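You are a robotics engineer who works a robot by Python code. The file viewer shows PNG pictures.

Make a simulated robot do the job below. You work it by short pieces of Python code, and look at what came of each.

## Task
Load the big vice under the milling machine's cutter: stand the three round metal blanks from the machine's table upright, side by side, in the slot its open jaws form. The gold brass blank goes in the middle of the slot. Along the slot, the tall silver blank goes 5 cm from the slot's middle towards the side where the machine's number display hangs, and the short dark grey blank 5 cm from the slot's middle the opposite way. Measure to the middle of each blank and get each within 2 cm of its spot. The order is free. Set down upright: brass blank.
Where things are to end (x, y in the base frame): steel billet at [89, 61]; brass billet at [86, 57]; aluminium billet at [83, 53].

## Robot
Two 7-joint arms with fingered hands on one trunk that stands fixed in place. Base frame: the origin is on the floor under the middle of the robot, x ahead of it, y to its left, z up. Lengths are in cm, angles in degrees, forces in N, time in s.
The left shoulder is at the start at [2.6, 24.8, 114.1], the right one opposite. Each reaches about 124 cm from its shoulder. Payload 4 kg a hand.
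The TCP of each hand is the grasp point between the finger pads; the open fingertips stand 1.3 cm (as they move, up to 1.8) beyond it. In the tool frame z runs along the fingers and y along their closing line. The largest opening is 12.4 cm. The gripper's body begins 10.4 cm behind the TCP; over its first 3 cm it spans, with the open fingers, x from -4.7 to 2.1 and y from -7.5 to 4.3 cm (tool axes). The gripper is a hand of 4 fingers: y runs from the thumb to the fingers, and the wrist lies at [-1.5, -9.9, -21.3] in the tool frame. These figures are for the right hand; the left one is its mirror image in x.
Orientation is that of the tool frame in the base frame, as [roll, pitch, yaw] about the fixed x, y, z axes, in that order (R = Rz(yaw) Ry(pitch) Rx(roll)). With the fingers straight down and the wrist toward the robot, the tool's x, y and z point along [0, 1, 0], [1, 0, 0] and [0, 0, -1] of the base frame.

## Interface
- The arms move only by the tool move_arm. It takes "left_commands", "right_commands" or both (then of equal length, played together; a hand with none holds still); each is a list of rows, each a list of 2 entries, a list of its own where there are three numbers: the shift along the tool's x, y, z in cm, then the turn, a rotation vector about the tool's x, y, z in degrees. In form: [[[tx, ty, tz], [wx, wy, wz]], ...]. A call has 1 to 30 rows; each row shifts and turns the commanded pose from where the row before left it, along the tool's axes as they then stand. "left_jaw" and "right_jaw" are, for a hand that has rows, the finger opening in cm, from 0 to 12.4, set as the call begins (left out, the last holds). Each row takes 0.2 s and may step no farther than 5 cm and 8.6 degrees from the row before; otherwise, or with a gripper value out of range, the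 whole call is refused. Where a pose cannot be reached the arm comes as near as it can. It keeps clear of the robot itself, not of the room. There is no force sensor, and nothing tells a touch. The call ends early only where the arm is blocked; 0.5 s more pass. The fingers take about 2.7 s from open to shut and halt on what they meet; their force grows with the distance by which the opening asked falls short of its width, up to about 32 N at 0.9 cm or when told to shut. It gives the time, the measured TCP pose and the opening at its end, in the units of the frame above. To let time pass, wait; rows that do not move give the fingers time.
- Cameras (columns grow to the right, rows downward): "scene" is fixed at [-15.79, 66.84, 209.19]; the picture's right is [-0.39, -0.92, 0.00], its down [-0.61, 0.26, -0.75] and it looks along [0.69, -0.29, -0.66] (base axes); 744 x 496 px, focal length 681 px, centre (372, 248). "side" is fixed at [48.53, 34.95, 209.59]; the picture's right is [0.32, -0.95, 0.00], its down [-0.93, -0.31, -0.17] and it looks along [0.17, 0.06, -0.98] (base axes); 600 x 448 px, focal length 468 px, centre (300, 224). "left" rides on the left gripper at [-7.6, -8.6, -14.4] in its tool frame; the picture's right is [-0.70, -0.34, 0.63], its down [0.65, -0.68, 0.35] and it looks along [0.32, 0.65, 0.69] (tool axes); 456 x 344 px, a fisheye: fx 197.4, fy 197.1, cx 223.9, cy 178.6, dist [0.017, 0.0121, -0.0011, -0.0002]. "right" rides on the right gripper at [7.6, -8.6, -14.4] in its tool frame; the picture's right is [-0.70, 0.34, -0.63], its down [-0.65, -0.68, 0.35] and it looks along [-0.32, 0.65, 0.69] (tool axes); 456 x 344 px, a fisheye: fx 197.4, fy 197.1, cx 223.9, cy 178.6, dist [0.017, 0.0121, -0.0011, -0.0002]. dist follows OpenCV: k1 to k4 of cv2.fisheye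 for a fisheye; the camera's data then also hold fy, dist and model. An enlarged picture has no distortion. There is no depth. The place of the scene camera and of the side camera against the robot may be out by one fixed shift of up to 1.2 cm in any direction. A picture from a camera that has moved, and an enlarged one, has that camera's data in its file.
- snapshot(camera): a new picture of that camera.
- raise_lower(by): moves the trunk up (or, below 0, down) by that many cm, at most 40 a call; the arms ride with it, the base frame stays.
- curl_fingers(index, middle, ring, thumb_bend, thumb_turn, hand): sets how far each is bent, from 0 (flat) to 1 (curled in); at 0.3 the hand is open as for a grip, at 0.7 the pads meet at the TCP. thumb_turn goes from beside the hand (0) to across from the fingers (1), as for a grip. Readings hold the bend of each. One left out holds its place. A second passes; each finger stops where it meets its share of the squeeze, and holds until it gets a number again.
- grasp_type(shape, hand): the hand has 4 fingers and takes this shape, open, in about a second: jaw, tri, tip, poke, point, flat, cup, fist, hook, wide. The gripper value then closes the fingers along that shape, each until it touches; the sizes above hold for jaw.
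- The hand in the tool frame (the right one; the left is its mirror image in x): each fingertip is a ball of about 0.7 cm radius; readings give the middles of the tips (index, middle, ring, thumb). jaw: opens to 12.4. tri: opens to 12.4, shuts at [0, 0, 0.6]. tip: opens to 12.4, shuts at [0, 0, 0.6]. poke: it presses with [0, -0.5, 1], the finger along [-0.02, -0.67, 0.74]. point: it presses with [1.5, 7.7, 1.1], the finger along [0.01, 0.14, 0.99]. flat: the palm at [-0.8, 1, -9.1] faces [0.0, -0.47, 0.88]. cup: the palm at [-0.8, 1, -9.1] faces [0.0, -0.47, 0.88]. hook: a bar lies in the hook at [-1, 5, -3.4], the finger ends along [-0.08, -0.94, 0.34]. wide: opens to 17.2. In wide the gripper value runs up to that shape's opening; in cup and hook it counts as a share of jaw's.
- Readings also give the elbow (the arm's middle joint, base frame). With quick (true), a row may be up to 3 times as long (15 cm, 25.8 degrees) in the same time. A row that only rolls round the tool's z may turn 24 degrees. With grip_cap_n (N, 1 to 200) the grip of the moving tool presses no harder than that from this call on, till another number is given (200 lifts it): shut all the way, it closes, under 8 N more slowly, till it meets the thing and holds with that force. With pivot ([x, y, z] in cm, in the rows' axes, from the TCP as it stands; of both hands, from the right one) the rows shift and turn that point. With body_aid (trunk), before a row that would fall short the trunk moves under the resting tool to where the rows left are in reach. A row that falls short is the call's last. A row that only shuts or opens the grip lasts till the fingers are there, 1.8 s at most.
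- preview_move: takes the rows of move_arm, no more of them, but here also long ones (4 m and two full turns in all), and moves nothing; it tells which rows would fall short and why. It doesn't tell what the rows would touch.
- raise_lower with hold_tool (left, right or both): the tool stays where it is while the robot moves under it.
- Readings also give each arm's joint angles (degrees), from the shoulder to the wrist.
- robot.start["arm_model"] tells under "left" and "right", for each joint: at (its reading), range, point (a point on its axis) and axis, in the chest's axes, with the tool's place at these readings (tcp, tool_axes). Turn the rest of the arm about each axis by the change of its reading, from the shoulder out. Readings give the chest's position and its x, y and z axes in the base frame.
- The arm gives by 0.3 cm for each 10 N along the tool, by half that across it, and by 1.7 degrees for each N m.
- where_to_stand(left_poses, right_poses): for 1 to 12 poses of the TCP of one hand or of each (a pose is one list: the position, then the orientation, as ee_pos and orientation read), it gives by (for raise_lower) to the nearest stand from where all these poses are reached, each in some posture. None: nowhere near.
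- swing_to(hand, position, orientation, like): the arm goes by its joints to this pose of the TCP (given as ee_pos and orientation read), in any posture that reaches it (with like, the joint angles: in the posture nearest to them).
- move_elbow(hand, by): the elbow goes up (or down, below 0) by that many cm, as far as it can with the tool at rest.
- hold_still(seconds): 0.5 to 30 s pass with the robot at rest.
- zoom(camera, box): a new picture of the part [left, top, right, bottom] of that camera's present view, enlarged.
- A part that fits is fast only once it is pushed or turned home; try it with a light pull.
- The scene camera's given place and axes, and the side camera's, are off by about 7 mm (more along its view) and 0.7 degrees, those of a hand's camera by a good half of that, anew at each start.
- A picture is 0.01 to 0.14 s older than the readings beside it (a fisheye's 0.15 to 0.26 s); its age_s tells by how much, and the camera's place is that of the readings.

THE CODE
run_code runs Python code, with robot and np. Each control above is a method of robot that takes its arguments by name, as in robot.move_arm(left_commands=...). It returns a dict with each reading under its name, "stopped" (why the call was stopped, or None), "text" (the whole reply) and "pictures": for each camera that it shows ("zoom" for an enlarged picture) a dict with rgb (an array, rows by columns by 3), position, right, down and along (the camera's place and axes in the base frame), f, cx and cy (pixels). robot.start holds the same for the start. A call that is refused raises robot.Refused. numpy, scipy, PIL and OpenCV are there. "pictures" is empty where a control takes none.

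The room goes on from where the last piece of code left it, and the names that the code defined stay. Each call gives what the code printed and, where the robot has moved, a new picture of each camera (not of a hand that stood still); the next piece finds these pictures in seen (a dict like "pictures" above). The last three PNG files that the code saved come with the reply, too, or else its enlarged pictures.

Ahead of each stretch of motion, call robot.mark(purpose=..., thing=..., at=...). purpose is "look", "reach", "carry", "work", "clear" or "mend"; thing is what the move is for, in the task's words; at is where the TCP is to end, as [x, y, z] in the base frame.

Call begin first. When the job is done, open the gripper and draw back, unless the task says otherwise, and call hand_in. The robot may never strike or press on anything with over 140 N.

Request:
begin()

```text
The code runs in /workdir/runs/start0.
time_s: 0.0
left_ee_pos: [52.45, 70.94, 135.73]
left_orientation: [-179.9, 0.0, 90.0]
left_finger_gap: 12.36
left_shape: jaw
left_bend: [0.3, 0.3, 0.3, 0.3, 0.98]
left_fingertips: [[-0.82, 6.89, 0.48], [0.88, 6.87, 0.44], [2.64, 7.02, -0.01], [-0.07, -6.86, 0.08]]
left_joint angles: [16.7, 106.3, 22.4, 91.0, 104.6, -86.5, 7.0]
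left_elbow: [2.79, 74.31, 130.64]
right_ee_pos: [62.81, 9.52, 143.83]
right_orientation: [-179.9, 0.0, 89.9]
right_finger_gap: 12.37
right_shape: jaw
right_bend: [0.3, 0.3, 0.3, 0.3, 0.98]
right_fingertips: [[0.76, 6.85, 0.54], [-0.94, 6.96, 0.52], [-2.59, 7.02, 0.03], [0.02, -6.86, 0.08]]
right_joint angles: [135.8, 16.5, -83.5, 85.7, -86.4, 97.9, -110.1]
right_elbow: [40.59, -36.04, 148.11]
trunk travel left (down, up): [-30.0, 17.8]
chest position: [-0.89, 0.52, 114.05]
chest axes: [[0.9968, -0.0007, -0.0805], [0.0004, 1.0, -0.0043], [0.0805, 0.0042, 0.9967]]
at 0 s; pictures: scene, right, left, side
```

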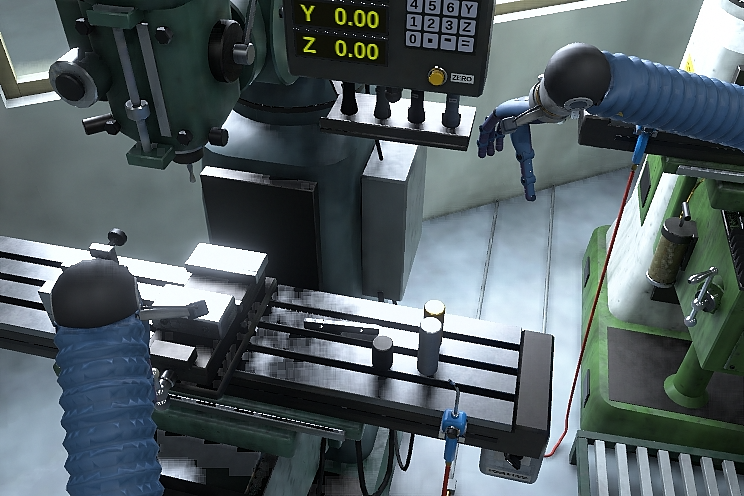

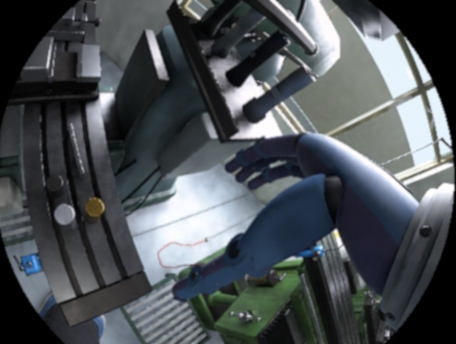

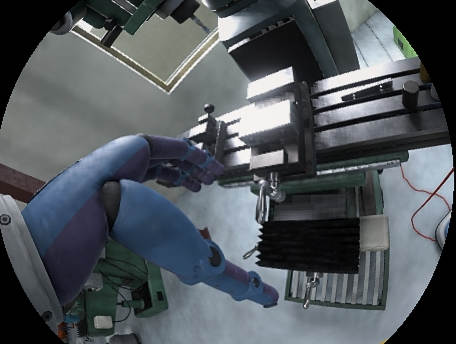

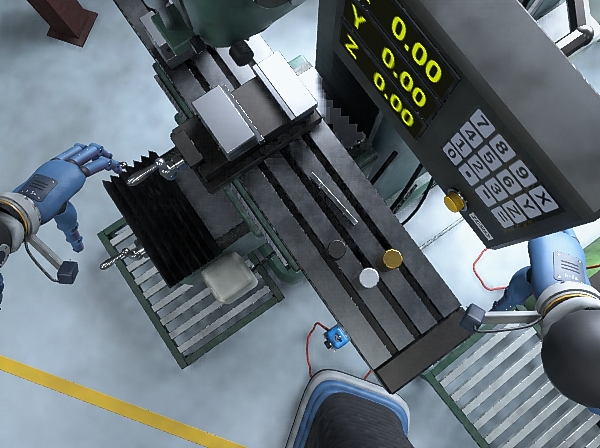

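```python
import numpy as np, json
from PIL import Image
S=robot.start
print(S.keys())
for k,p in S['pictures'].items():
    print(k,{a:(np.round(b,4).tolist() if a!='rgb' and not isinstance(b,(str,dict)) else (b if a!='rgb' else '')) for a,b in p.items()})
print(S['arm_model'])
z1=robot.zoom(camera='scene',box=[350,280,470,400])
z2=robot.zoom(camera='side',box=[310,215,420,305])
z3=robot.zoom(camera='side',box=[170,30,340,180])
for z in (z1,z2,z3):
    p=z['pictures']['zoom']
    print({a:(b if a!='rgb' else b.shape) for a,b in p.items()})
```

```text
dict_keys(['stopped', 'text', 'time_s', 'left_ee_pos', 'left_orientation', 'left_finger_gap', 'left_shape', 'left_bend', 'left_fingertips', 'left_joint angles', 'left_elbow', 'right_ee_pos', 'right_orientation', 'right_finger_gap', 'right_shape', 'right_bend', 'right_fingertips', 'right_joint angles', 'right_elbow', 'trunk travel left (down, up)', 'chest position', 'chest axes', 'pictures', 'arm_model'])
scene {'position': [-15.79, 66.84, 209.19], 'right': [-0.3913, -0.9203, 0.0], 'down': [-0.6096, 0.2592, -0.7492], 'along': [0.6895, -0.2931, -0.6624], 'f': 681.4, 'cx': 372.0, 'cy': 248.0, 'age_s': 0.11, 'rgb': ''}
right {'position': [54.18, 17.06, 158.09], 'right': [0.3355, -0.6968, 0.6339], 'down': [-0.6835, -0.6431, -0.3453], 'along': [0.6483, -0.3176, -0.692], 'f': 197.4, 'cx': 223.9, 'cy': 178.6, 'fy': 197.1, 'dist': [0.017, 0.0121, -0.0011, -0.0002], 'model': 'fisheye', 'age_s': 0.254, 'rgb': ''}
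left {'position': [43.88, 63.5, 150.24], 'right': [-0.3368, -0.6974, -0.6327], 'down': [-0.6824, 0.6437, -0.3463], 'along': [0.6487, 0.3151, -0.6928], 'f': 197.4, 'cx': 223.9, 'cy': 178.6, 'fy': 197.1, 'dist': [0.017, 0.0121, -0.0011, -0.0002], 'model': 'fisheye', 'age_s': 0.17, 'rgb': ''}
side {'position': [48.53, 34.95, 209.59], 'right': [0.3169, -0.9485, 0.0], 'down': [-0.9339, -0.312, -0.1747], 'along': [0.1657, 0.0554, -0.9846], 'f': 467.7, 'cx': 300.0, 'cy': 224.0, 'age_s': 0.099, 'rgb': ''}
{'left': {'at': [16.66, 106.34, 22.43, 91.0, 104.6, -86.49, 7.03], 'range': [[-66.0, 170.0], [-23.0, 147.0], [-147.0, 147.0], [2.0, 144.0], [-164.0, 164.0], [-115.0, 115.0], [-172.0, 172.0]], 'point': [[3.59, 15.79, 0.25], [3.59, 24.32, 0.28], [2.31, 39.27, 4.55], [2.17, 73.76, 16.76], [13.9, 75.31, 27.21], [39.36, 71.19, 47.22], [43.02, 71.22, 43.12]], 'axis': [[0.0003, -1.0, -0.0042], [0.9571, -0.0009, 0.2899], [0.0819, -0.9584, -0.2733], [0.6222, 0.2634, -0.7372], [-0.7799, 0.1263, -0.613], [-0.0907, -0.9919, -0.0891], [-0.666, -0.0061, 0.746]], 'slides': [False, False, False, False, False, False, False], 'tcp': [51.0, 69.85, 26.78], 'tool_axes': [[-0.0007, 1.0, 0.0076], [0.9966, 0.0, 0.0829], [0.0829, 0.0076, -0.9965]]}, 'right': {'at': [135.8, 16.46, -83.48, 85.73, -86.44, 97.86, -110.07], 'range': [[-66.0, 170.0], [-23.0, 147.0], [-147.0, 147.0], [2.0, 144.0], [-164.0, 164.0], [-115.0, 115.0], [-172.0, 172.0]], 'point': [[3.6, -16.76, 0.11], [3.6, -25.29, 0.07], [14.0, -29.75, 10.82], [38.67, -36.69, 36.92], [43.57, -23.74, 44.51], [48.89, 6.54, 55.48], [52.55, 6.57, 51.37]], 'axis': [[0.0003, -1.0, -0.0042], [0.7193, 0.0032, -0.6947], [0.6664, -0.286, 0.6886], [-0.7369, -0.1119, 0.6667], [0.1629, 0.9277, 0.3358], [-0.7006, 0.3484, -0.6227], [0.6659, 0.0057, -0.746]], 'slides':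 [False, False, False, False, False, False, False], 'tcp': [60.53, 8.2, 35.06], 'tool_axes': [[0.0005, 1.0, 0.008], [0.9966, -0.0011, 0.0829], [0.0829, 0.008, -0.9965]]}}
{'position': array([-15.79,  66.84, 209.19]), 'right': array([-0.3913, -0.9203,  0.    ]), 'down': array([-0.6096,  0.2592, -0.7492]), 'along': array([ 0.6895, -0.2931, -0.6624]), 'f': 2816.3, 'cx': 214.9, 'cy': -132.3, 'age_s': 0.11, 'rgb': (496, 744, 3)}
{'position': array([ 48.53,  34.95, 209.59]), 'right': array([ 0.3169, -0.9485,  0.    ]), 'down': array([-0.9339, -0.312 , -0.1747]), 'along': array([ 0.1657,  0.0554, -0.9846]), 'f': 2327.9, 'cx': -23.6, 'cy': 44.8, 'age_s': 0.099, 'rgb': (448, 600, 3)}
{'position': array([ 48.53,  34.95, 209.59]), 'right': array([ 0.3169, -0.9485,  0.    ]), 'down': array([-0.9339, -0.312 , -0.1747]), 'along': array([ 0.1657,  0.0554, -0.9846]), 'f': 1396.7, 'cx': 434.4, 'cy': 579.4, 'age_s': 0.099, 'rgb': (448, 600, 3)}
at 0 s; pictures: 002_zoom.png, 003_zoom.png, 004_zoom.png
```

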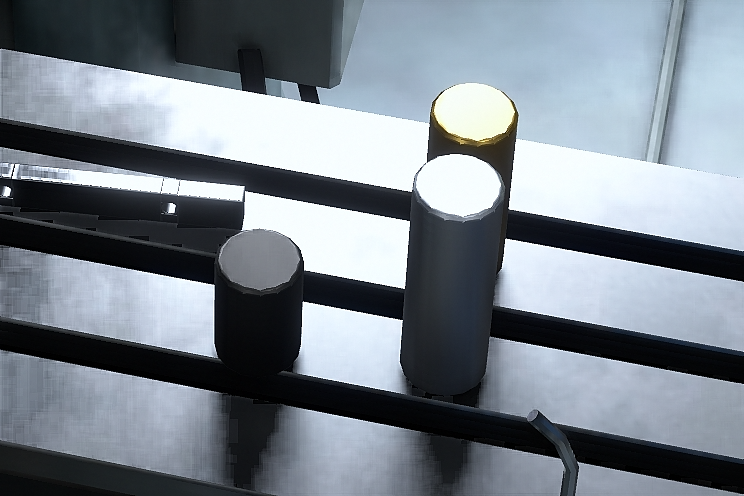

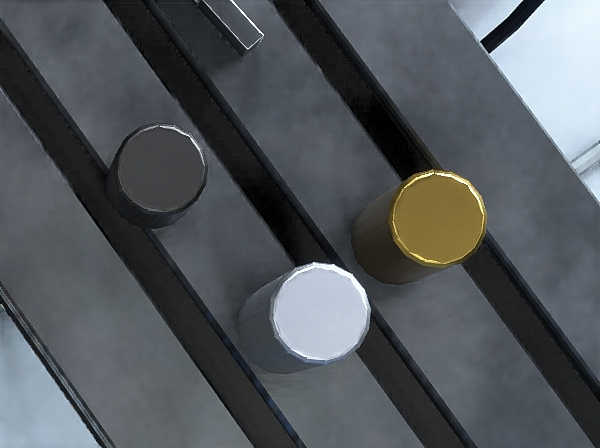

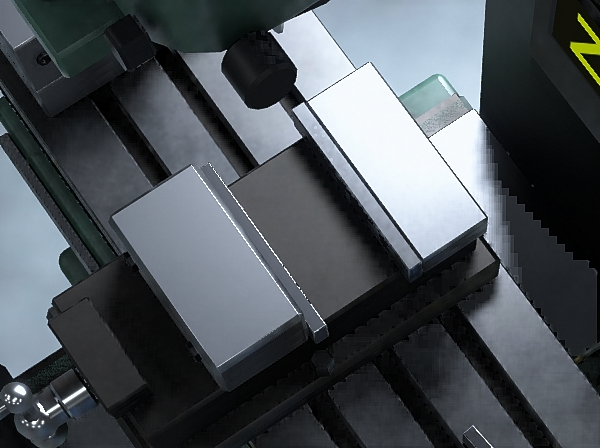

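```python
z4=robot.zoom(camera='scene',box=[130,220,310,400])
z5=robot.zoom(camera='scene',box=[40,60,300,260])
z6=robot.zoom(camera='left',box=[200,50,340,190])
for z in (z4,z5,z6):
    p=z['pictures']['zoom']
    print({a:(b if a!='rgb' else b.shape) for a,b in p.items()})
```

```text
{'position': array([-15.79,  66.84, 209.19]), 'right': array([-0.3913, -0.9203,  0.    ]), 'down': array([-0.6096,  0.2592, -0.7492]), 'along': array([ 0.6895, -0.2931, -0.6624]), 'f': 1877.6, 'cx': 790.8, 'cy': 77.2, 'age_s': 0.11, 'rgb': (496, 744, 3)}
{'position': array([-15.79,  66.84, 209.19]), 'right': array([-0.3913, -0.9203,  0.    ]), 'down': array([-0.6096,  0.2592, -0.7492]), 'along': array([ 0.6895, -0.2931, -0.6624]), 'f': 1689.8, 'cx': 873.0, 'cy': 466.2, 'age_s': 0.11, 'rgb': (496, 744, 3)}
{'position': array([ 43.88,  63.5 , 150.24]), 'right': array([-0.3368, -0.6974, -0.6327]), 'down': array([-0.6824,  0.6437, -0.3463]), 'along': array([ 0.6487,  0.3151, -0.6928]), 'f': 489.4, 'cx': 71.2, 'cy': 424.0, 'age_s': 0.17, 'rgb': (456, 456, 3)}
at 0 s; pictures: 005_zoom.png, 006_zoom.png, 007_zoom.png
```

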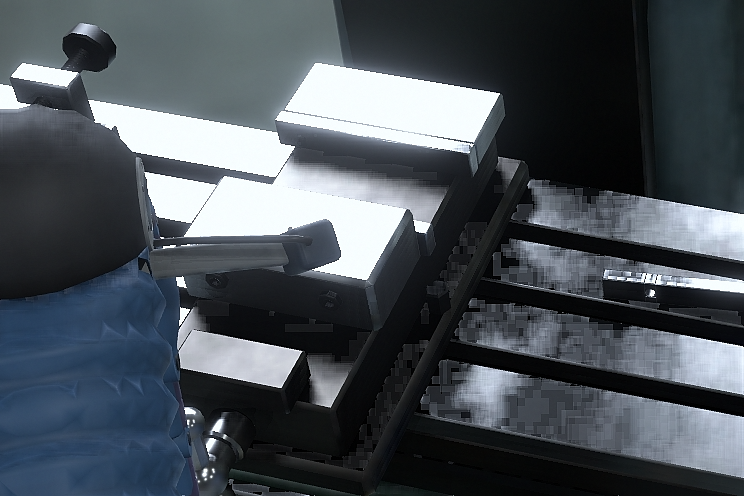

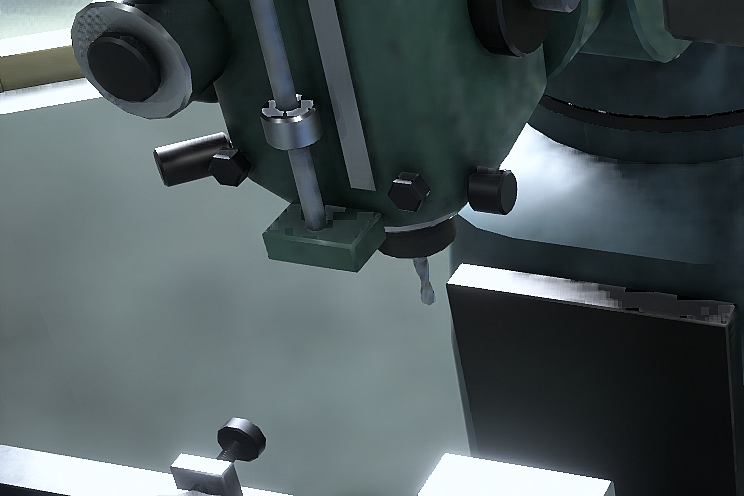

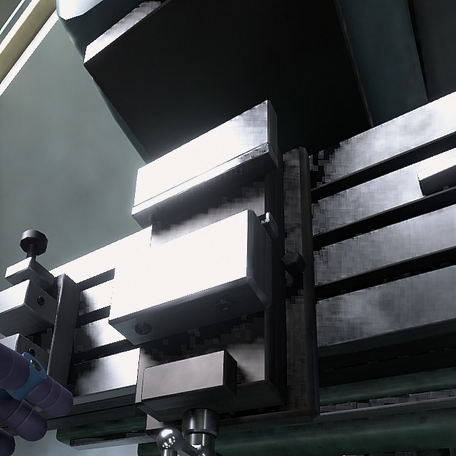

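```python
import cv2
def P(z): return z['pictures']['zoom']
def ray(p,u,v):
    if p.get('model')=='fisheye':
        K=np.array([[p['f'],0,p['cx']],[0,p['fy'],p['cy']],[0,0,1.]])
        x=(u-p['cx'])/p['f']; y=(v-p['cy'])/p['fy']; td=np.hypot(x,y); th=td
        k=p['dist']
        for i in range(20):
            th=td/(1+k[0]*th**2+k[1]*th**4+k[2]*th**6+k[3]*th**8)
        d=np.array([np.sin(th)*x/td,np.sin(th)*y/td,np.cos(th)])
    else:
        d=np.array([(u-p['cx'])/p['f'],(v-p['cy'])/p['f'],1])
    d=d[0]*np.array(p['right'])+d[1]*np.array(p['down'])+d[2]*np.array(p['along'])
    return np.array(p['position'],float),d/np.linalg.norm(d)
def proj(p,X):
    X=np.array(X,float)-np.array(p['position'])
    c=np.array([X@np.array(p['right']),X@np.array(p['down']),X@np.array(p['along'])])
    if p.get('model')=='fisheye':
        r=np.hypot(c[0],c[1]); th=np.arctan2(r,c[2]); k=p['dist']
        td=th*(1+k[0]*th**2+k[1]*th**4+k[2]*th**6+k[3]*th**8)
        return np.array([p['cx']+p['f']*td*c[0]/r,p['cy']+p['fy']*td*c[1]/r])
    return np.array([p['cx']+p['f']*c[0]/c[2],p['cy']+p['f']*c[1]/c[2]])
def tri(*obs):
    A=np.zeros((3,3));b=np.zeros(3);R=[]
    for p,u,v in obs:
        o,d=ray(p,u,v);M=np.eye(3)-np.outer(d,d);A+=M;b+=M@o;R.append((o,M))
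    X=np.linalg.solve(A,b)
    return np.round(X,2),[round(float(np.linalg.norm(M@(X-o))),2) for o,M in R]
def onz(p,u,v,z):
    o,d=ray(p,u,v); return np.round(o+d*(z-o[2])/d[2],2)
p1,p2,p3,p4,p5,p6=[P(z) for z in (z1,z2,z3,z4,z5,z6)]
print('steel',tri((p1,259.5,261),(p2,162.5,168)))
print('alu',tri((p1,458.5,187),(p2,321,312)))
print('brass',tri((p1,474.5,114),(p2,438,219)))
# vice
print('fixed jaw far left',tri((p4,316,63),(p3,370,62)))
print('fixed jaw far right',tri((p4,501,94),(p3,487,217)), tri((p4,501,94),(p3,487,217),(p6,269,100)))
print('fixed plate near left',tri((p4,276,120),(p3,293,110)))
print('fixed plate near right',tri((p4,470,153),(p3,411,271)))
print('moving jaw left far',tri((p4,224,177),(p3,193,165)))
print('moving jaw right far',tri((p4,409,210),(p3,302,315)),tri((p4,409,210),(p3,302,315),(p6,250,210)))
print('moving jaw right near',tri((p4,367,280),(p3,217,370)))
print('bed left at fixed jaw',tri((p4,294,147),(p3,303,139)))
z7=robot.zoom(camera='right',box=[30,150,130,250])
z8=robot.zoom(camera='left',box=[370,50,456,136])
z9=robot.zoom(camera='left',box=[130,0,250,90])
```

```text
steel (array([ 62.95,  31.15, 108.24]), [0.04, 0.04])
alu (array([ 58.46,  23.46, 114.62]), [0.07, 0.07])
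brass (array([ 63.94,  19.71, 112.51]), [0.06, 0.06])
fixed jaw far left (array([101.04,  57.64, 112.43]), [0.02, 0.02])
fixed jaw far right (array([ 91.99,  45.34, 112.34]), [0.03, 0.03]) (array([ 90.47,  45.08, 114.84]), [1.07, 0.39, 0.84])
fixed plate near left (array([ 95.43,  61.84, 112.62]), [0.05, 0.05])
fixed plate near right (array([ 86.09,  49.34, 112.72]), [0.04, 0.04])
moving jaw left far (array([ 87.81,  66.57, 115.28]), [0.09, 0.09])
moving jaw right far (array([ 79.56,  55.28, 115.19]), [0.06, 0.06]) (array([ 78.73,  54.8 , 116.95]), [0.94, 0.22, 0.85])
moving jaw right near (array([ 73.71,  59.53, 115.67]), [0.11, 0.11])
bed left at fixed jaw (array([ 94.61,  61.03, 110.2 ]), [0.1, 0.1])
at 0 s; pictures: 008_zoom.png, 009_zoom.png, 010_zoom.png
```

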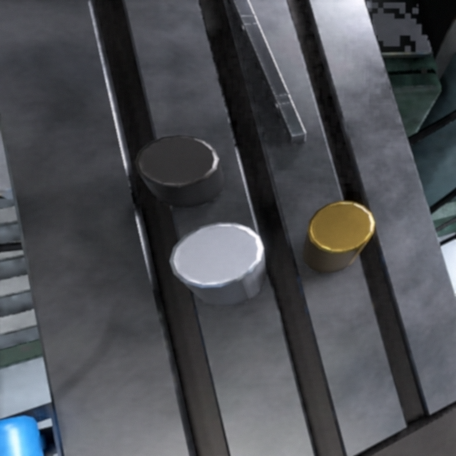

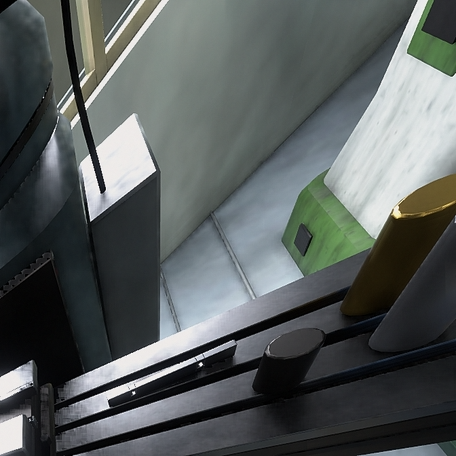

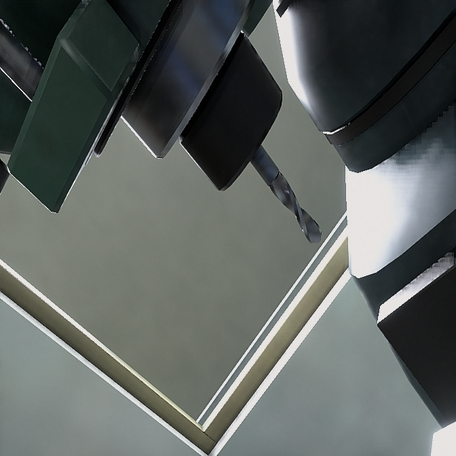

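```python
from scipy.spatial.transform import Rotation as Rot
from PIL import ImageDraw
def RR(o): return Rot.from_euler('xyz',o,degrees=True).as_matrix()
def tips(r,h):
    return np.array(r[h+'_ee_pos'])+np.array(r[h+'_fingertips'])@RR(r[h+'_orientation']).T
za=robot.zoom(camera='scene',box=[450,95,570,215]); zb=robot.zoom(camera='side',box=[30,130,150,260]); zc=robot.zoom(camera='side',box=[450,230,570,350])
pa,pb,pc=P(za),P(zb),P(zc)
def mark(p,pts,name,r=3):
    im=Image.fromarray(p['rgb']).convert('RGB');d=ImageDraw.Draw(im)
    for X in pts:
        u,v=proj(p,X); d.ellipse([u-r,v-r,u+r,v+r],outline=(255,0,0)); print(name,np.round(X,1),round(u,1),round(v,1))
    im.save(name)
mark(pa,tips(S,'right'),'a.png'); mark(pb,tips(S,'left'),'b.png'); mark(pc,tips(S,'right'),'c.png')
p7,p8,p9=P(z7),P(z8),P(z9)
print('cutter',tri((p5,428,303),(p9,315,241)))
print('steel',tri((p1,259.5,261),(p2,162.5,168),(p7,179,161),(p8,296,343)),tri((p7,179,161),(p8,296,343)))
print('alu',tri((p1,458.5,187),(p2,321,312),(p7,218,256)))
print('brass',tri((p1,474.5,114),(p2,438,219),(p7,342,226),(p8,428,195)),tri((p7,342,226),(p8,428,195)))
```

```text
a.png [ 69.7  10.3 143.3] 241.8 221.8
a.png [ 69.8   8.6 143.3] 275.6 211.5
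a.png [ 69.8   6.9 143.8] 309.9 192.7
a.png [ 55.9   9.6 143.8] 435.0 386.7
b.png [ 59.3  70.1 135.2] 396.8 154.7
b.png [ 59.3  71.8 135.3] 363.3 144.0
b.png [ 59.5  73.6 135.7] 326.5 127.1
b.png [ 45.6  70.9 135.7] 264.4 420.5
c.png [ 69.7  10.3 143.3] 295.6 -34.0
c.png [ 69.8   8.6 143.3] 339.4 -22.9
c.png [ 69.8   6.9 143.8] 387.8 -13.1
c.png [ 55.9   9.6 143.8] 230.2 315.1
cutter (array([ 83.12,  57.8 , 140.58]), [0.24, 0.24])
steel (array([ 61.94,  31.41, 111.56]), [1.38, 0.57, 0.67, 1.03]) (array([ 61.84,  31.26, 112.91]), [0.43, 0.43])
alu (array([ 58.15,  24.  , 115.62]), [0.47, 0.42, 0.6])
brass (array([ 63.13,  20.4 , 115.78]), [1.52, 0.33, 0.55, 1.04]) (array([ 63.22,  20.56, 117.16]), [0.09, 0.09])
at 0 s; pictures: a.png, b.png, c.png
```

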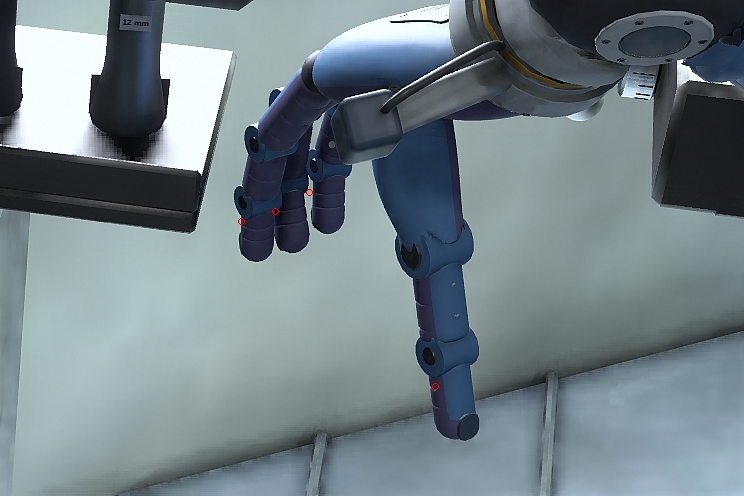

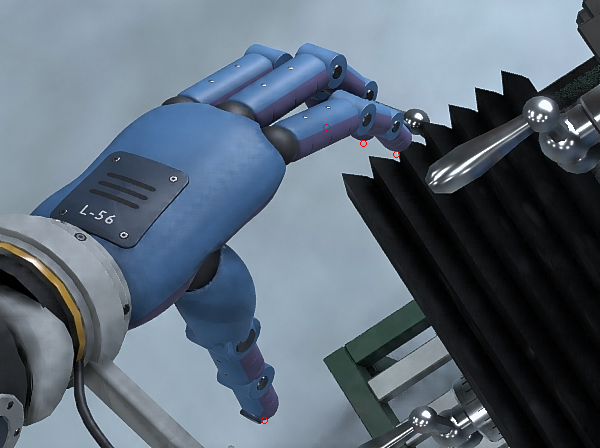

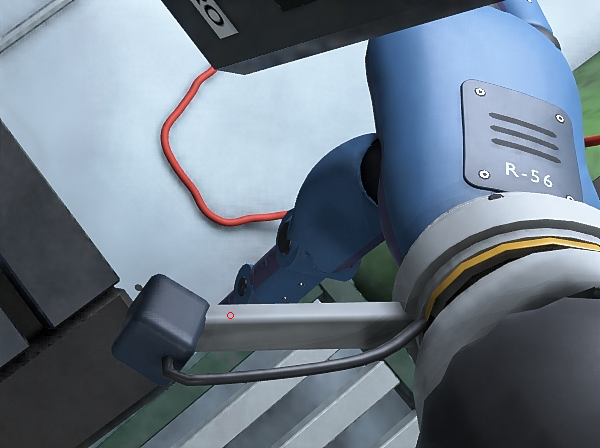

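```python
zd=robot.zoom(camera='left',box=[140,130,310,320]); ze=robot.zoom(camera='right',box=[150,130,320,320]); zf=robot.zoom(camera='right',box=[10,10,130,130])
pd,pe,pf=P(zd),P(ze),P(zf)
def up(p,k=2):
    q=dict(p); q['rgb']=cv2.resize(p['rgb'],None,fx=k,fy=k,interpolation=cv2.INTER_CUBIC); q['f']=p['f']*k; q['cx']=p['cx']*k;q['cy']=p['cy']*k
    if 'fy' in p: q['fy']=p['fy']*k
    return q
pd2,pe2,pf2=up(pd),up(pe),up(pf)
mark(pd2,tips(S,'left'),'a.png'); mark(pe2,tips(S,'right'),'b.png'); mark(pf2,[],'c.png')
```

```text
a.png [ 59.3  70.1 135.2] 438.1 167.3
a.png [ 59.3  71.8 135.3] 398.4 204.4
a.png [ 59.5  73.6 135.7] 348.0 233.0
a.png [ 45.6  70.9 135.7] 647.4 691.2
b.png [ 69.7  10.3 143.3] 410.7 167.3
b.png [ 69.8   8.6 143.3] 450.4 201.2
b.png [ 69.8   6.9 143.8] 497.5 228.7
b.png [ 55.9   9.6 143.8] 211.3 681.3
at 0 s; pictures: a.png, b.png, c.png
```

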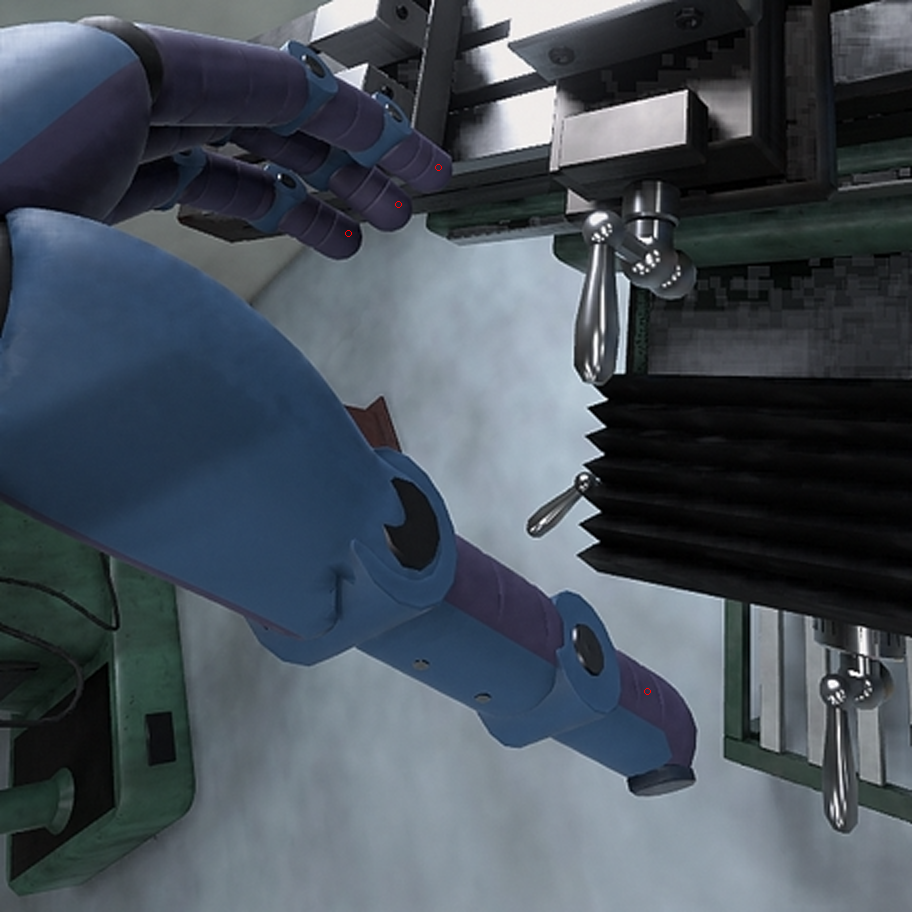

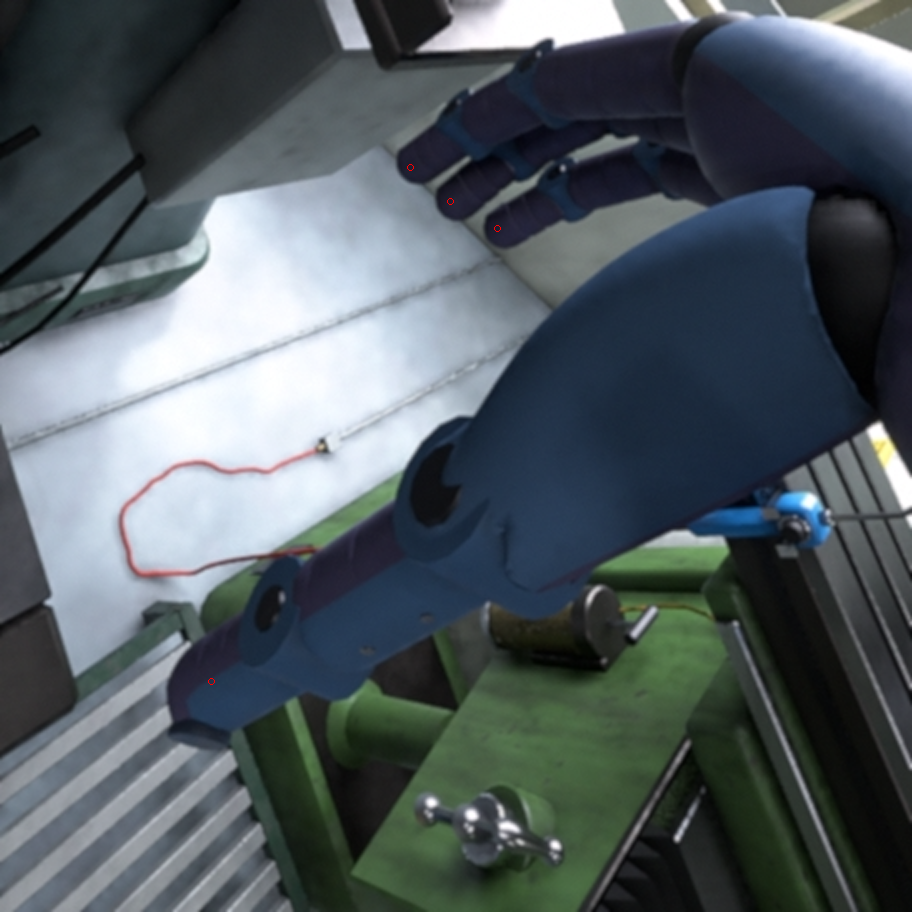

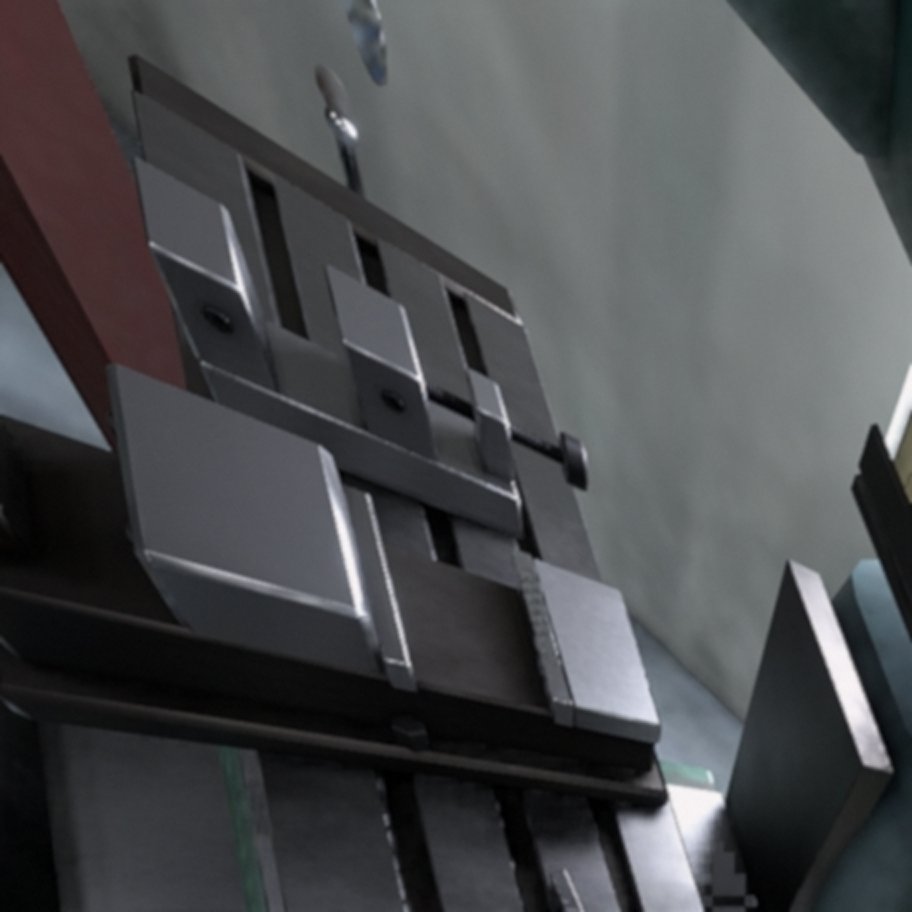

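```python
from scipy.optimize import least_squares
CAMS=['scene','side','left','right']
def corr(p,e):
    q=dict(p); Rm=np.array([p['right'],p['down'],p['along']]).T
    R2=Rm@Rot.from_rotvec(np.radians(e[3:6])).as_matrix()
    q['position']=np.array(p['position'])+Rm@e[:3]; q['right'],q['down'],q['along']=R2.T
    return q
obs={
'steel':[('scene',p1,259.5,261),('side',p2,162.5,168),('right',p7,179,161),('left',p8,296,343)],
'alu':[('scene',p1,458.5,187),('side',p2,321,312),('right',p7,218,256)],
'brass':[('scene',p1,474.5,114),('side',p2,438,219),('right',p7,342,226),('left',p8,428,195)],
'fjfl':[('scene',p4,316,63),('side',p3,370,62),('left',p6,137,169),('right',pf2,617,588)],
'fjfr':[('scene',p4,501,94),('side',p3,487,217),('left',p6,269,100),('right',pf2,657,722)],
'mjlf':[('scene',p4,224,177),('side',p3,193,165),('right',pf2,320,446)],
'mjrf':[('scene',p4,409,210),('side',p3,302,315),('left',p6,250,210),('right',pf2,354,606)],
'mjrn':[('scene',p4,367,280),('side',p3,217,370),('left',p6,247,277),('right',pf2,146,550)],
'mjln':[('side',p3,112,216),('left',p6,110,320),('right',pf2,112,366)],
'cutter':[('scene',p5,428,303),('left',p9,315,241),('right',pf2,380,82)],
'fpnl':[('scene',p4,276,120),('side',p3,293,110),('left',p6,132,212)],
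'fpnr':[('scene',p4,470,153),('side',p3,411,271),('right',pf2,553,700)],
'mpr':[('side',p3,327,330),('right',pf2,410,661),('left',p6,270,213)],
'mpl':[('side',p3,210,163),('right',pf2,369,494)],
'bedl':[('scene',p4,294,147),('side',p3,303,139)],
}
tl,tr=tips(S,'left'),tips(S,'right')
known=[('scene',pa,256,245,tr[0],.2),('scene',pa,292,236,tr[1],.2),('scene',pa,328,218,tr[2],.2),('scene',pa,450,420,tr[3],.5),
('side',pb,399,141,tl[0],.25),('side',pb,260,403,tl[3],.5),
('left',pd2,430,168,tl[0],.15),('left',pd2,389,208,tl[1],.15),('left',pd2,339,237,tl[2],.15),
('right',pe2,418,163,tr[0],.15),('right',pe2,457,198,tr[1],.15),('right',pe2,505,226,tr[2],.15)]
def bundle(obs,known,verbose=True):
    names=list(obs)
    X0=np.array([tri(*[o[1:4] for o in obs[n]])[0] for n in names])
    def rres(p,u,v,X):
        o,d=ray(p,u,v); w=X-o; return np.cross(d,w), np.linalg.norm(w)
    def f(x):
        E={c:x[6*i:6*i+6] for i,c in enumerate(CAMS)}; sh=x[24:27]; X=x[27:].reshape(-1,3); r=[]
        def cp(c,p):
            q=corr(p,E[c])
            if c in('scene','side'): q['position']=q['position']+sh
            return q
        for n,Xi in zip(names,X):
            for c,p,u,v in obs[n]:
                e,dist=rres(cp(c,p),u,v,Xi); r+=list(e/(0.06+dist*2.0/p['f']*0.7))
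        for c,p,u,v,Xk,s in known:
            e,dist=rres(cp(c,p),u,v,Xk); r+=list(e/s)
        for c in CAMS:
            k=1 if c in('scene','side') else .55
            r+=list(E[c][:3]/(k*np.array([.4,.4,.7])))+list(E[c][3:]/(k*.45))
        r+=list(sh/.6)
        return np.array(r)
    s=least_squares(f,np.r_[np.zeros(27),X0.ravel()],loss='soft_l1')
    x=s.x; cov=np.linalg.inv(s.jac.T@s.jac); sd=np.sqrt(np.diag(cov))
    E={c:x[6*i:6*i+6] for i,c in enumerate(CAMS)}; sh=x[24:27]
    X={n:x[27+3*i:30+3*i] for i,n in enumerate(names)}
    if verbose:
        print('cost',s.cost,'shift',sh.round(2))
        for c in CAMS: print(c,E[c].round(2))
        for i,n in enumerate(names): print(n,X[n].round(2),sd[27+3*i:30+3*i].round(2))
    return E,sh,X
E,sh,X=bundle(obs,known)
def C(c,p):
    q=corr(p,E[c])
    if c in('scene','side'): q['position']=q['position']+sh
    return q
for n in obs:
    print(n,[(c,(proj(C(c,p),X[n])-[u,v]).round(1).tolist()) for c,p,u,v in obs[n]])
```

```text
cost 15.147960146206637 shift [ 0.18 -0.09 -0.34]
scene [-0.   -0.07  2.33  0.63 -0.02 -0.52]
side [-0.08  0.11  0.07 -0.22 -0.2  -0.51]
left [ 0.19 -0.06  0.73  0.03 -0.09  0.05]
right [-0.18  0.07  0.08 -0.14 -0.08 -0.43]
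steel [ 62.02  31.46 112.09] [0.28 0.15 0.48]
alu [ 57.85  24.07 118.02] [0.25 0.17 0.45]
brass [ 63.14  20.54 116.14] [0.29 0.18 0.47]
fjfl [ 98.14  57.09 116.14] [0.54 0.22 0.51]
fjfr [ 89.53  45.27 116.12] [0.46 0.17 0.49]
mjlf [ 85.54  65.54 118.59] [0.43 0.26 0.5 ]
mjrf [ 77.65  54.7  118.64] [0.37 0.18 0.45]
mjrn [ 72.23  58.73 118.73] [0.33 0.19 0.44]
mjln [ 80.14  69.43 118.51] [0.41 0.27 0.49]
cutter [ 86.22  57.14 139.24] [0.45 0.21 0.32]
fpnl [ 92.72  61.   116.32] [0.53 0.23 0.54]
fpnr [ 84.03  49.03 116.22] [0.42 0.18 0.5 ]
mpr [ 78.17  53.22 116.17] [0.4  0.2  0.51]
mpl [ 87.13  65.27 116.09] [0.5  0.37 0.72]
bedl [ 91.98  60.24 113.94] [0.55 0.24 0.62]
steel [('scene', [0.1, -0.3]), ('side', [0.1, 0.4]), ('right', [-0.4, -0.3]), ('left', [-3.5, 2.0])]
alu [('scene', [0.2, 0.2]), ('side', [0.1, 0.5]), ('right', [0.5, -1.7])]
brass [('scene', [-0.6, -0.8]), ('side', [0.4, -0.6]), ('right', [-0.6, 0.7]), ('left', [7.1, 2.9])]
fjfl [('scene', [-0.8, -0.4]), ('side', [-0.2, -0.1]), ('left', [0.9, -0.4]), ('right', [-0.0, 0.6])]
fjfr [('scene', [-0.6, -0.2]), ('side', [-0.3, 1.2]), ('left', [-1.2, -0.4]), ('right', [1.5, 1.3])]
mjlf [('scene', [0.1, 0.1]), ('side', [-0.2, -0.1]), ('right', [0.3, -0.1])]
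mjrf [('scene', [0.2, -0.3]), ('side', [-1.3, 0.4]), ('left', [-1.3, -0.9]), ('right', [3.7, 4.7])]
mjrn [('scene', [0.9, 1.0]), ('side', [0.2, -1.2]), ('left', [-0.8, -0.4]), ('right', [-4.8, -0.9])]
mjln [('side', [0.6, 1.4]), ('left', [-1.0, 0.7]), ('right', [4.3, -0.4])]
cutter [('scene', [-0.8, -0.5]), ('left', [1.7, 0.3]), ('right', [-1.1, -2.8])]
fpnl [('scene', [0.4, -0.8]), ('side', [0.0, 0.2]), ('left', [-0.3, 1.3])]
fpnr [('scene', [0.3, 0.5]), ('side', [-0.1, -0.2]), ('right', [0.2, -1.0])]
mpr [('side', [-0.4, -2.0]), ('right', [-5.3, 4.1]), ('left', [0.4, -1.1])]
mpl [('side', [0.2, -0.4]), ('right', [-1.8, -0.3])]
bedl [('scene', [0.4, 0.1]), ('side', [-0.4, -0.5])]
at 0 s; pictures: none, as the robot has not moved
```

```python
def drawcyl(p,c,r,z0,z1,d,col=(255,0,0)):
    for z in (z0,z1):
        pts=[tuple(proj(p,[c[0]+r*np.cos(a),c[1]+r*np.sin(a),z])) for a in np.linspace(0,2*np.pi,40)]
        d.line(pts,fill=col,width=1)
q1,q2,q3,q4,q5=C('scene',p1),C('side',p2),C('side',p3),C('scene',p4),C('scene',p5)
# radii
for n,(ua,ub,v) in {'steel':(117,208,168),'alu':(271,371,312),'brass':(389,488,219)}.items():
    print(n,'diam',np.linalg.norm(onz(q2,ua,v,X[n][2])-onz(q2,ub,v,X[n][2])))
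# bottoms
for n,(u,v) in {'steel':(256,376),'alu':(441,396)}.items():
    for z in (105,105.5,106,106.5,107):
        w=onz(q1,u,v,z); print(n,z,np.linalg.norm(w[:2]-X[n][:2]).round(2))
zg=robot.zoom(camera='scene',box=[270,0,510,170]); zh=robot.zoom(camera='side',box=[300,0,600,270]); zi=robot.zoom(camera='right',box=[140,0,330,160])
pg,ph,pi_=P(zg),P(zh),P(zi)
```

```text
steel diam 3.8075714044519264
alu diam 3.8929808630405613
brass diam 3.956222946195018
steel 105 0.77
steel 105.5 1.18
steel 106 1.59
steel 106.5 1.99
steel 107 2.39
alu 105 0.88
alu 105.5 1.29
alu 106 1.68
alu 106.5 2.09
alu 107 2.49
at 0 s; pictures: 017_zoom.png, 018_zoom.png, 019_zoom.png
```

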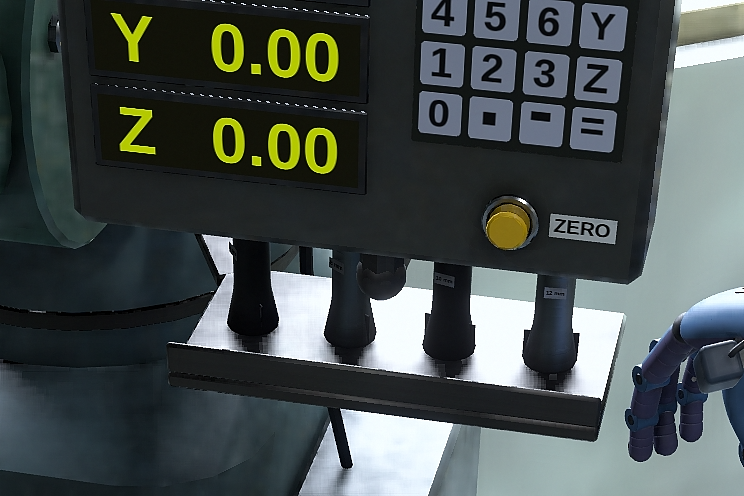

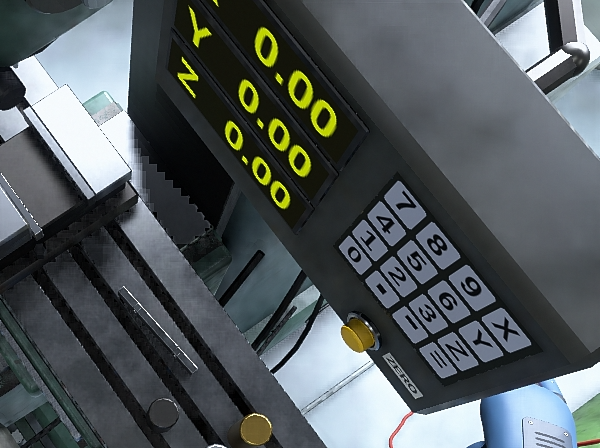

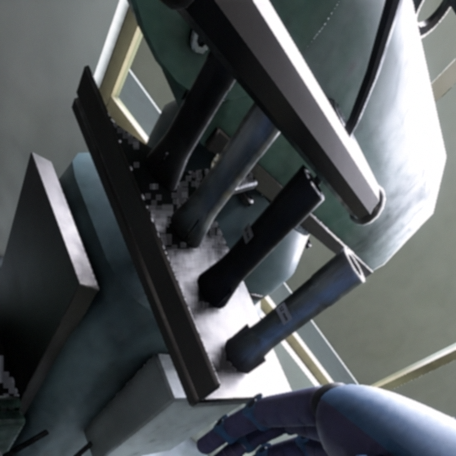

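```python
qg,qh,qi=C('scene',pg),C('side',ph),C('right',pi_)
q9=C('left',p9); qf=C('right',pf2); q6=C('left',p6)
print('display bottom right',tri((qg,640,281),(qh,414,413)))
print('display bottom left',tri((qg,77,213),(qh,129,110)))
print('zero button',tri((qg,507,228),(qh,354,336)))
print('shelf near right bottom',tri((qg,596,440),(qi,193,404)))
print('shelf near left top',tri((qg,168,343),(qi,87,67)))
zj=robot.zoom(camera='left',box=[40,0,200,100]); zk=robot.zoom(camera='side',box=[110,0,310,100]); zl=robot.zoom(camera='scene',box=[20,0,290,200])
pj,pk,pl=P(zj),P(zk),P(zl)
qj,qk,ql=C('left',pj),C('side',pk),C('scene',pl)
```

```text
display bottom right (array([ 60.32,  18.09, 160.57]), [0.25, 0.25])
display bottom left (array([ 73.21,  41.85, 162.53]), [0.3, 0.3])
zero button (array([ 63.13,  23.84, 163.17]), [0.03, 0.03])
shelf near right bottom (array([ 70.22,  13.08, 144.52]), [0.09, 0.09])
shelf near left top (array([ 85.5 ,  33.84, 147.05]), [0.07, 0.07])
at 0 s; pictures: 020_zoom.png, 021_zoom.png, 022_zoom.png
```

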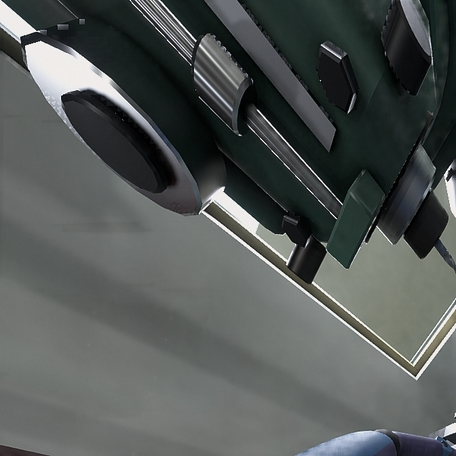

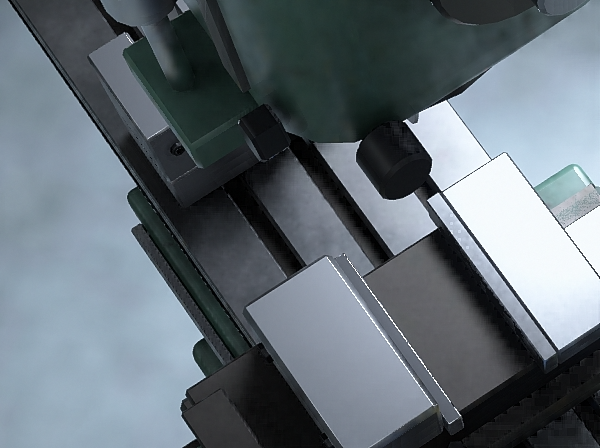

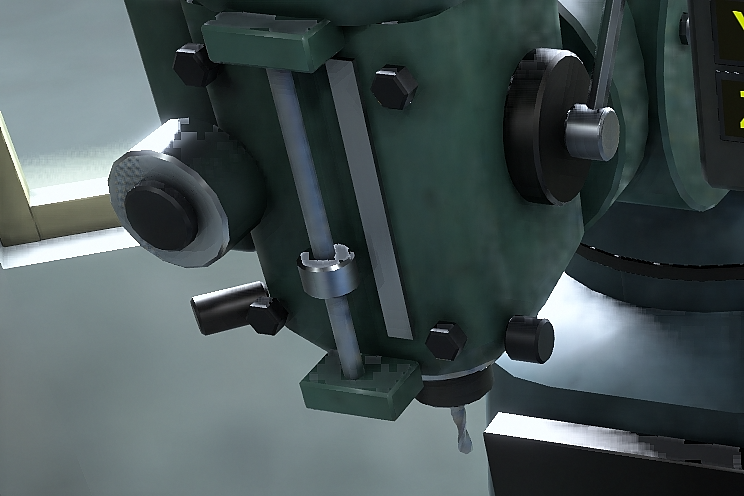

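```python
print('stop block near right top',tri((ql,391,396),(qk,197,166)))
print('stop block near left top',tri((ql,300,385),(qk,124,52)))
print('stop block near left bottom',tri((ql,306,407),(q9,9,177)))
print('stop block near right bottom',tri((ql,394,420),(q9,57,212)))
print('knob right',tri((ql,545,340),(qk,407,175)))
print('hex',tri((ql,443,342),(qk,256,136),(qj,333,75)))
print('dial',tri((ql,158,215),(qj,112,140)))
# nose: heights along the spindle axis
ax=X['cutter'][:2]
for z in range(140,156,2): print(z,proj(q9,[*ax,z]).round(0),proj(ql,[*ax,z]).round(0))
print('bed', [ (z,onz(q4,294,147,z),onz(q3,303,139,z)) for z in (113.5,114)])
print('bed right', tri((q4,443,178),(qf,553,712)))
print('bar',tri((q1,243,186),(q2,258,44)))
print('blowgun tip',onz(q1,534,415,110))
```

```text
stop block near right top (array([ 74.14,  61.45, 152.09]), [0.31, 0.31])
stop block near left top (array([ 78.2 ,  66.44, 151.79]), [0.01, 0.01])
stop block near left bottom (array([ 75.75,  66.4 , 151.75]), [0.03, 0.03])
stop block near right bottom (array([ 73.68,  63.87, 150.47]), [2.07, 2.07])
knob right (array([ 76.27,  52.04, 152.67]), [0.02, 0.02])
hex (array([ 74.8 ,  58.05, 154.82]), [0.08, 0.04, 0.06])
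dial (array([ 79.24,  71.15, 163.34]), [0.11, 0.11])
140 [308. 230.] [463. 442.]
142 [285. 197.] [458. 418.]
144 [259. 161.] [453. 393.]
146 [230. 121.] [448. 368.]
148 [199.  78.] [442. 342.]
150 [164.  29.] [437. 316.]
152 [124. -25.] [432. 289.]
154 [ 80. -86.] [426. 261.]
bed [(113.5, array([ 92.51,  60.25, 113.5 ]), array([ 92.16,  60.32, 113.5 ])), (114, array([ 91.94,  60.28, 114.  ]), array([ 91.93,  60.19, 114.  ]))]
bed right (array([ 85.74,  50.87, 112.74]), [0.2, 0.2])
bar (array([ 69.02,  29.18, 109.  ]), [0.06, 0.06])
blowgun tip [ 51.12  23.22 110.  ]
at 0 s; pictures: none, as the robot has not moved
```

```python
qa,qe,qb,qd=C('scene',pa),C('right',pe2),C('side',pb),C('left',pd2)
def tool(Xw,h,r=S):
    v=RR(r[h+'_orientation']).T@(np.array(Xw)-np.array(r[h+'_ee_pos']))
    if h=='right': v[0]*=-1
    return v.round(2)
for n,a,b in [('thumb IP hub',(430,357),(270,606)),('thumb MCP hub',(411,256),(435,482)),('nail',(468,427),(200,735)),('idx DIP',(243,204),(452,108)),('idx PIP',(253,143),(535,65)),('idx MCP',(312,70),(695,45))]:
    w,e=tri((qa,*a),(qe,*b)); print('R',n,tool(w,'right'),e)
for n,a,b in [('thumb IP hub',(262,383),(589,649)),('thumb MCP hub',(246,343),(412,525)),('idx DIP',(396,126),(394,114)),('idx PIP',(367,119),(315,64)),('idx MCP',(280,143),(135,50))]:
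    w,e=tri((qb,*a),(qd,*b)); print('L',n,tool(w,'left'),e)
c0=np.mean([X[k] for k in('fpnl','fpnr','mpr','mpl')],0)
uu=(X['fpnl']-X['fpnr']+X['mpl']-X['mpr']+X['fjfl']-X['fjfr'])[:2]; uu/=np.linalg.norm(uu)
U=np.r_[uu,0]; N=np.array([uu[1],-uu[0],0]); EZ=np.array([0,0,1.])
print(c0,U,N)
def sl(p): d=np.array(p,float)-np.r_[c0[:2],0]; return np.array([d@U,d@N,d[2]]).round(2)
for k in X: print(k,sl(X[k]))
for k,p in dict(stopR=[74.14,61.45,152],stopL=[78.2,66.44,151.8],stopLb=[75.75,66.4,151.75],knob=[76.27,52.04,152.67],bar=[69.02,29.18,109],shelf=[85.5,33.84,147],shelf2=[70.22,13.08,144.5]).items(): print(k,sl(p))
print('bar other end',sl(onz(C('side',S['pictures']['side']),313,173,109)))
```

```text
R thumb IP hub [-0.99 -6.04 -2.38] [0.01, 0.01]
R thumb MCP hub [-1.48 -4.5  -6.06] [0.0, 0.0]
R nail [ 0.06 -7.73 -0.01] [0.02, 0.02]
R idx DIP [-1.67  6.84 -1.78] [0.03, 0.03]
R idx PIP [-1.41  7.05 -4.46] [0.02, 0.02]
R idx MCP [-0.99  4.41 -8.97] [0.12, 0.12]
L thumb IP hub [-0.44 -5.81 -1.63] [0.08, 0.08]
L thumb MCP hub [-1.16 -4.35 -5.87] [0.04, 0.04]
L idx DIP [-1.45  7.2  -1.67] [0.05, 0.05]
L idx PIP [-1.67  6.58 -4.84] [0.07, 0.07]
L idx MCP [-1.08  3.82 -9.33] [0.2, 0.2]
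[ 85.51129037  57.13160655 116.20107129] [0.59112881 0.80657717 0.        ] [ 0.80657717 -0.59112881  0.        ]
steel [-34.6   -3.77 112.09]
alu [-43.02  -2.77 118.02]
brass [-42.74   3.59 116.14]
fjfl [  7.43  10.21 116.14]
fjfr [ -7.2   10.25 116.12]
mjlf [  6.8   -4.95 118.59]
mjrf [ -6.61  -4.91 118.64]
mjrn [ -6.56 -11.65 118.73]
mjln [  6.75 -11.6  118.51]
cutter [  0.42   0.57 139.24]
fpnl [  7.38   3.53 116.32]
fpnr [ -7.41   3.59 116.22]
mpr [ -7.5   -3.61 116.17]
mpl [  7.52  -3.51 116.09]
bedl [  6.34   3.38 113.94]
stopR [ -3.24 -11.72 152.  ]
stopL [  3.19 -11.4  151.8 ]
stopLb [  1.71 -13.35 151.75]
knob [ -9.57  -4.44 152.67]
bar [-32.29   3.22 109.  ]
shelf [-18.79  13.76 147.  ]
shelf2 [-44.57  13.71 144.5 ]
bar other end [-17.59   2.02 109.  ]
at 0 s; pictures: none, as the robot has not moved
```

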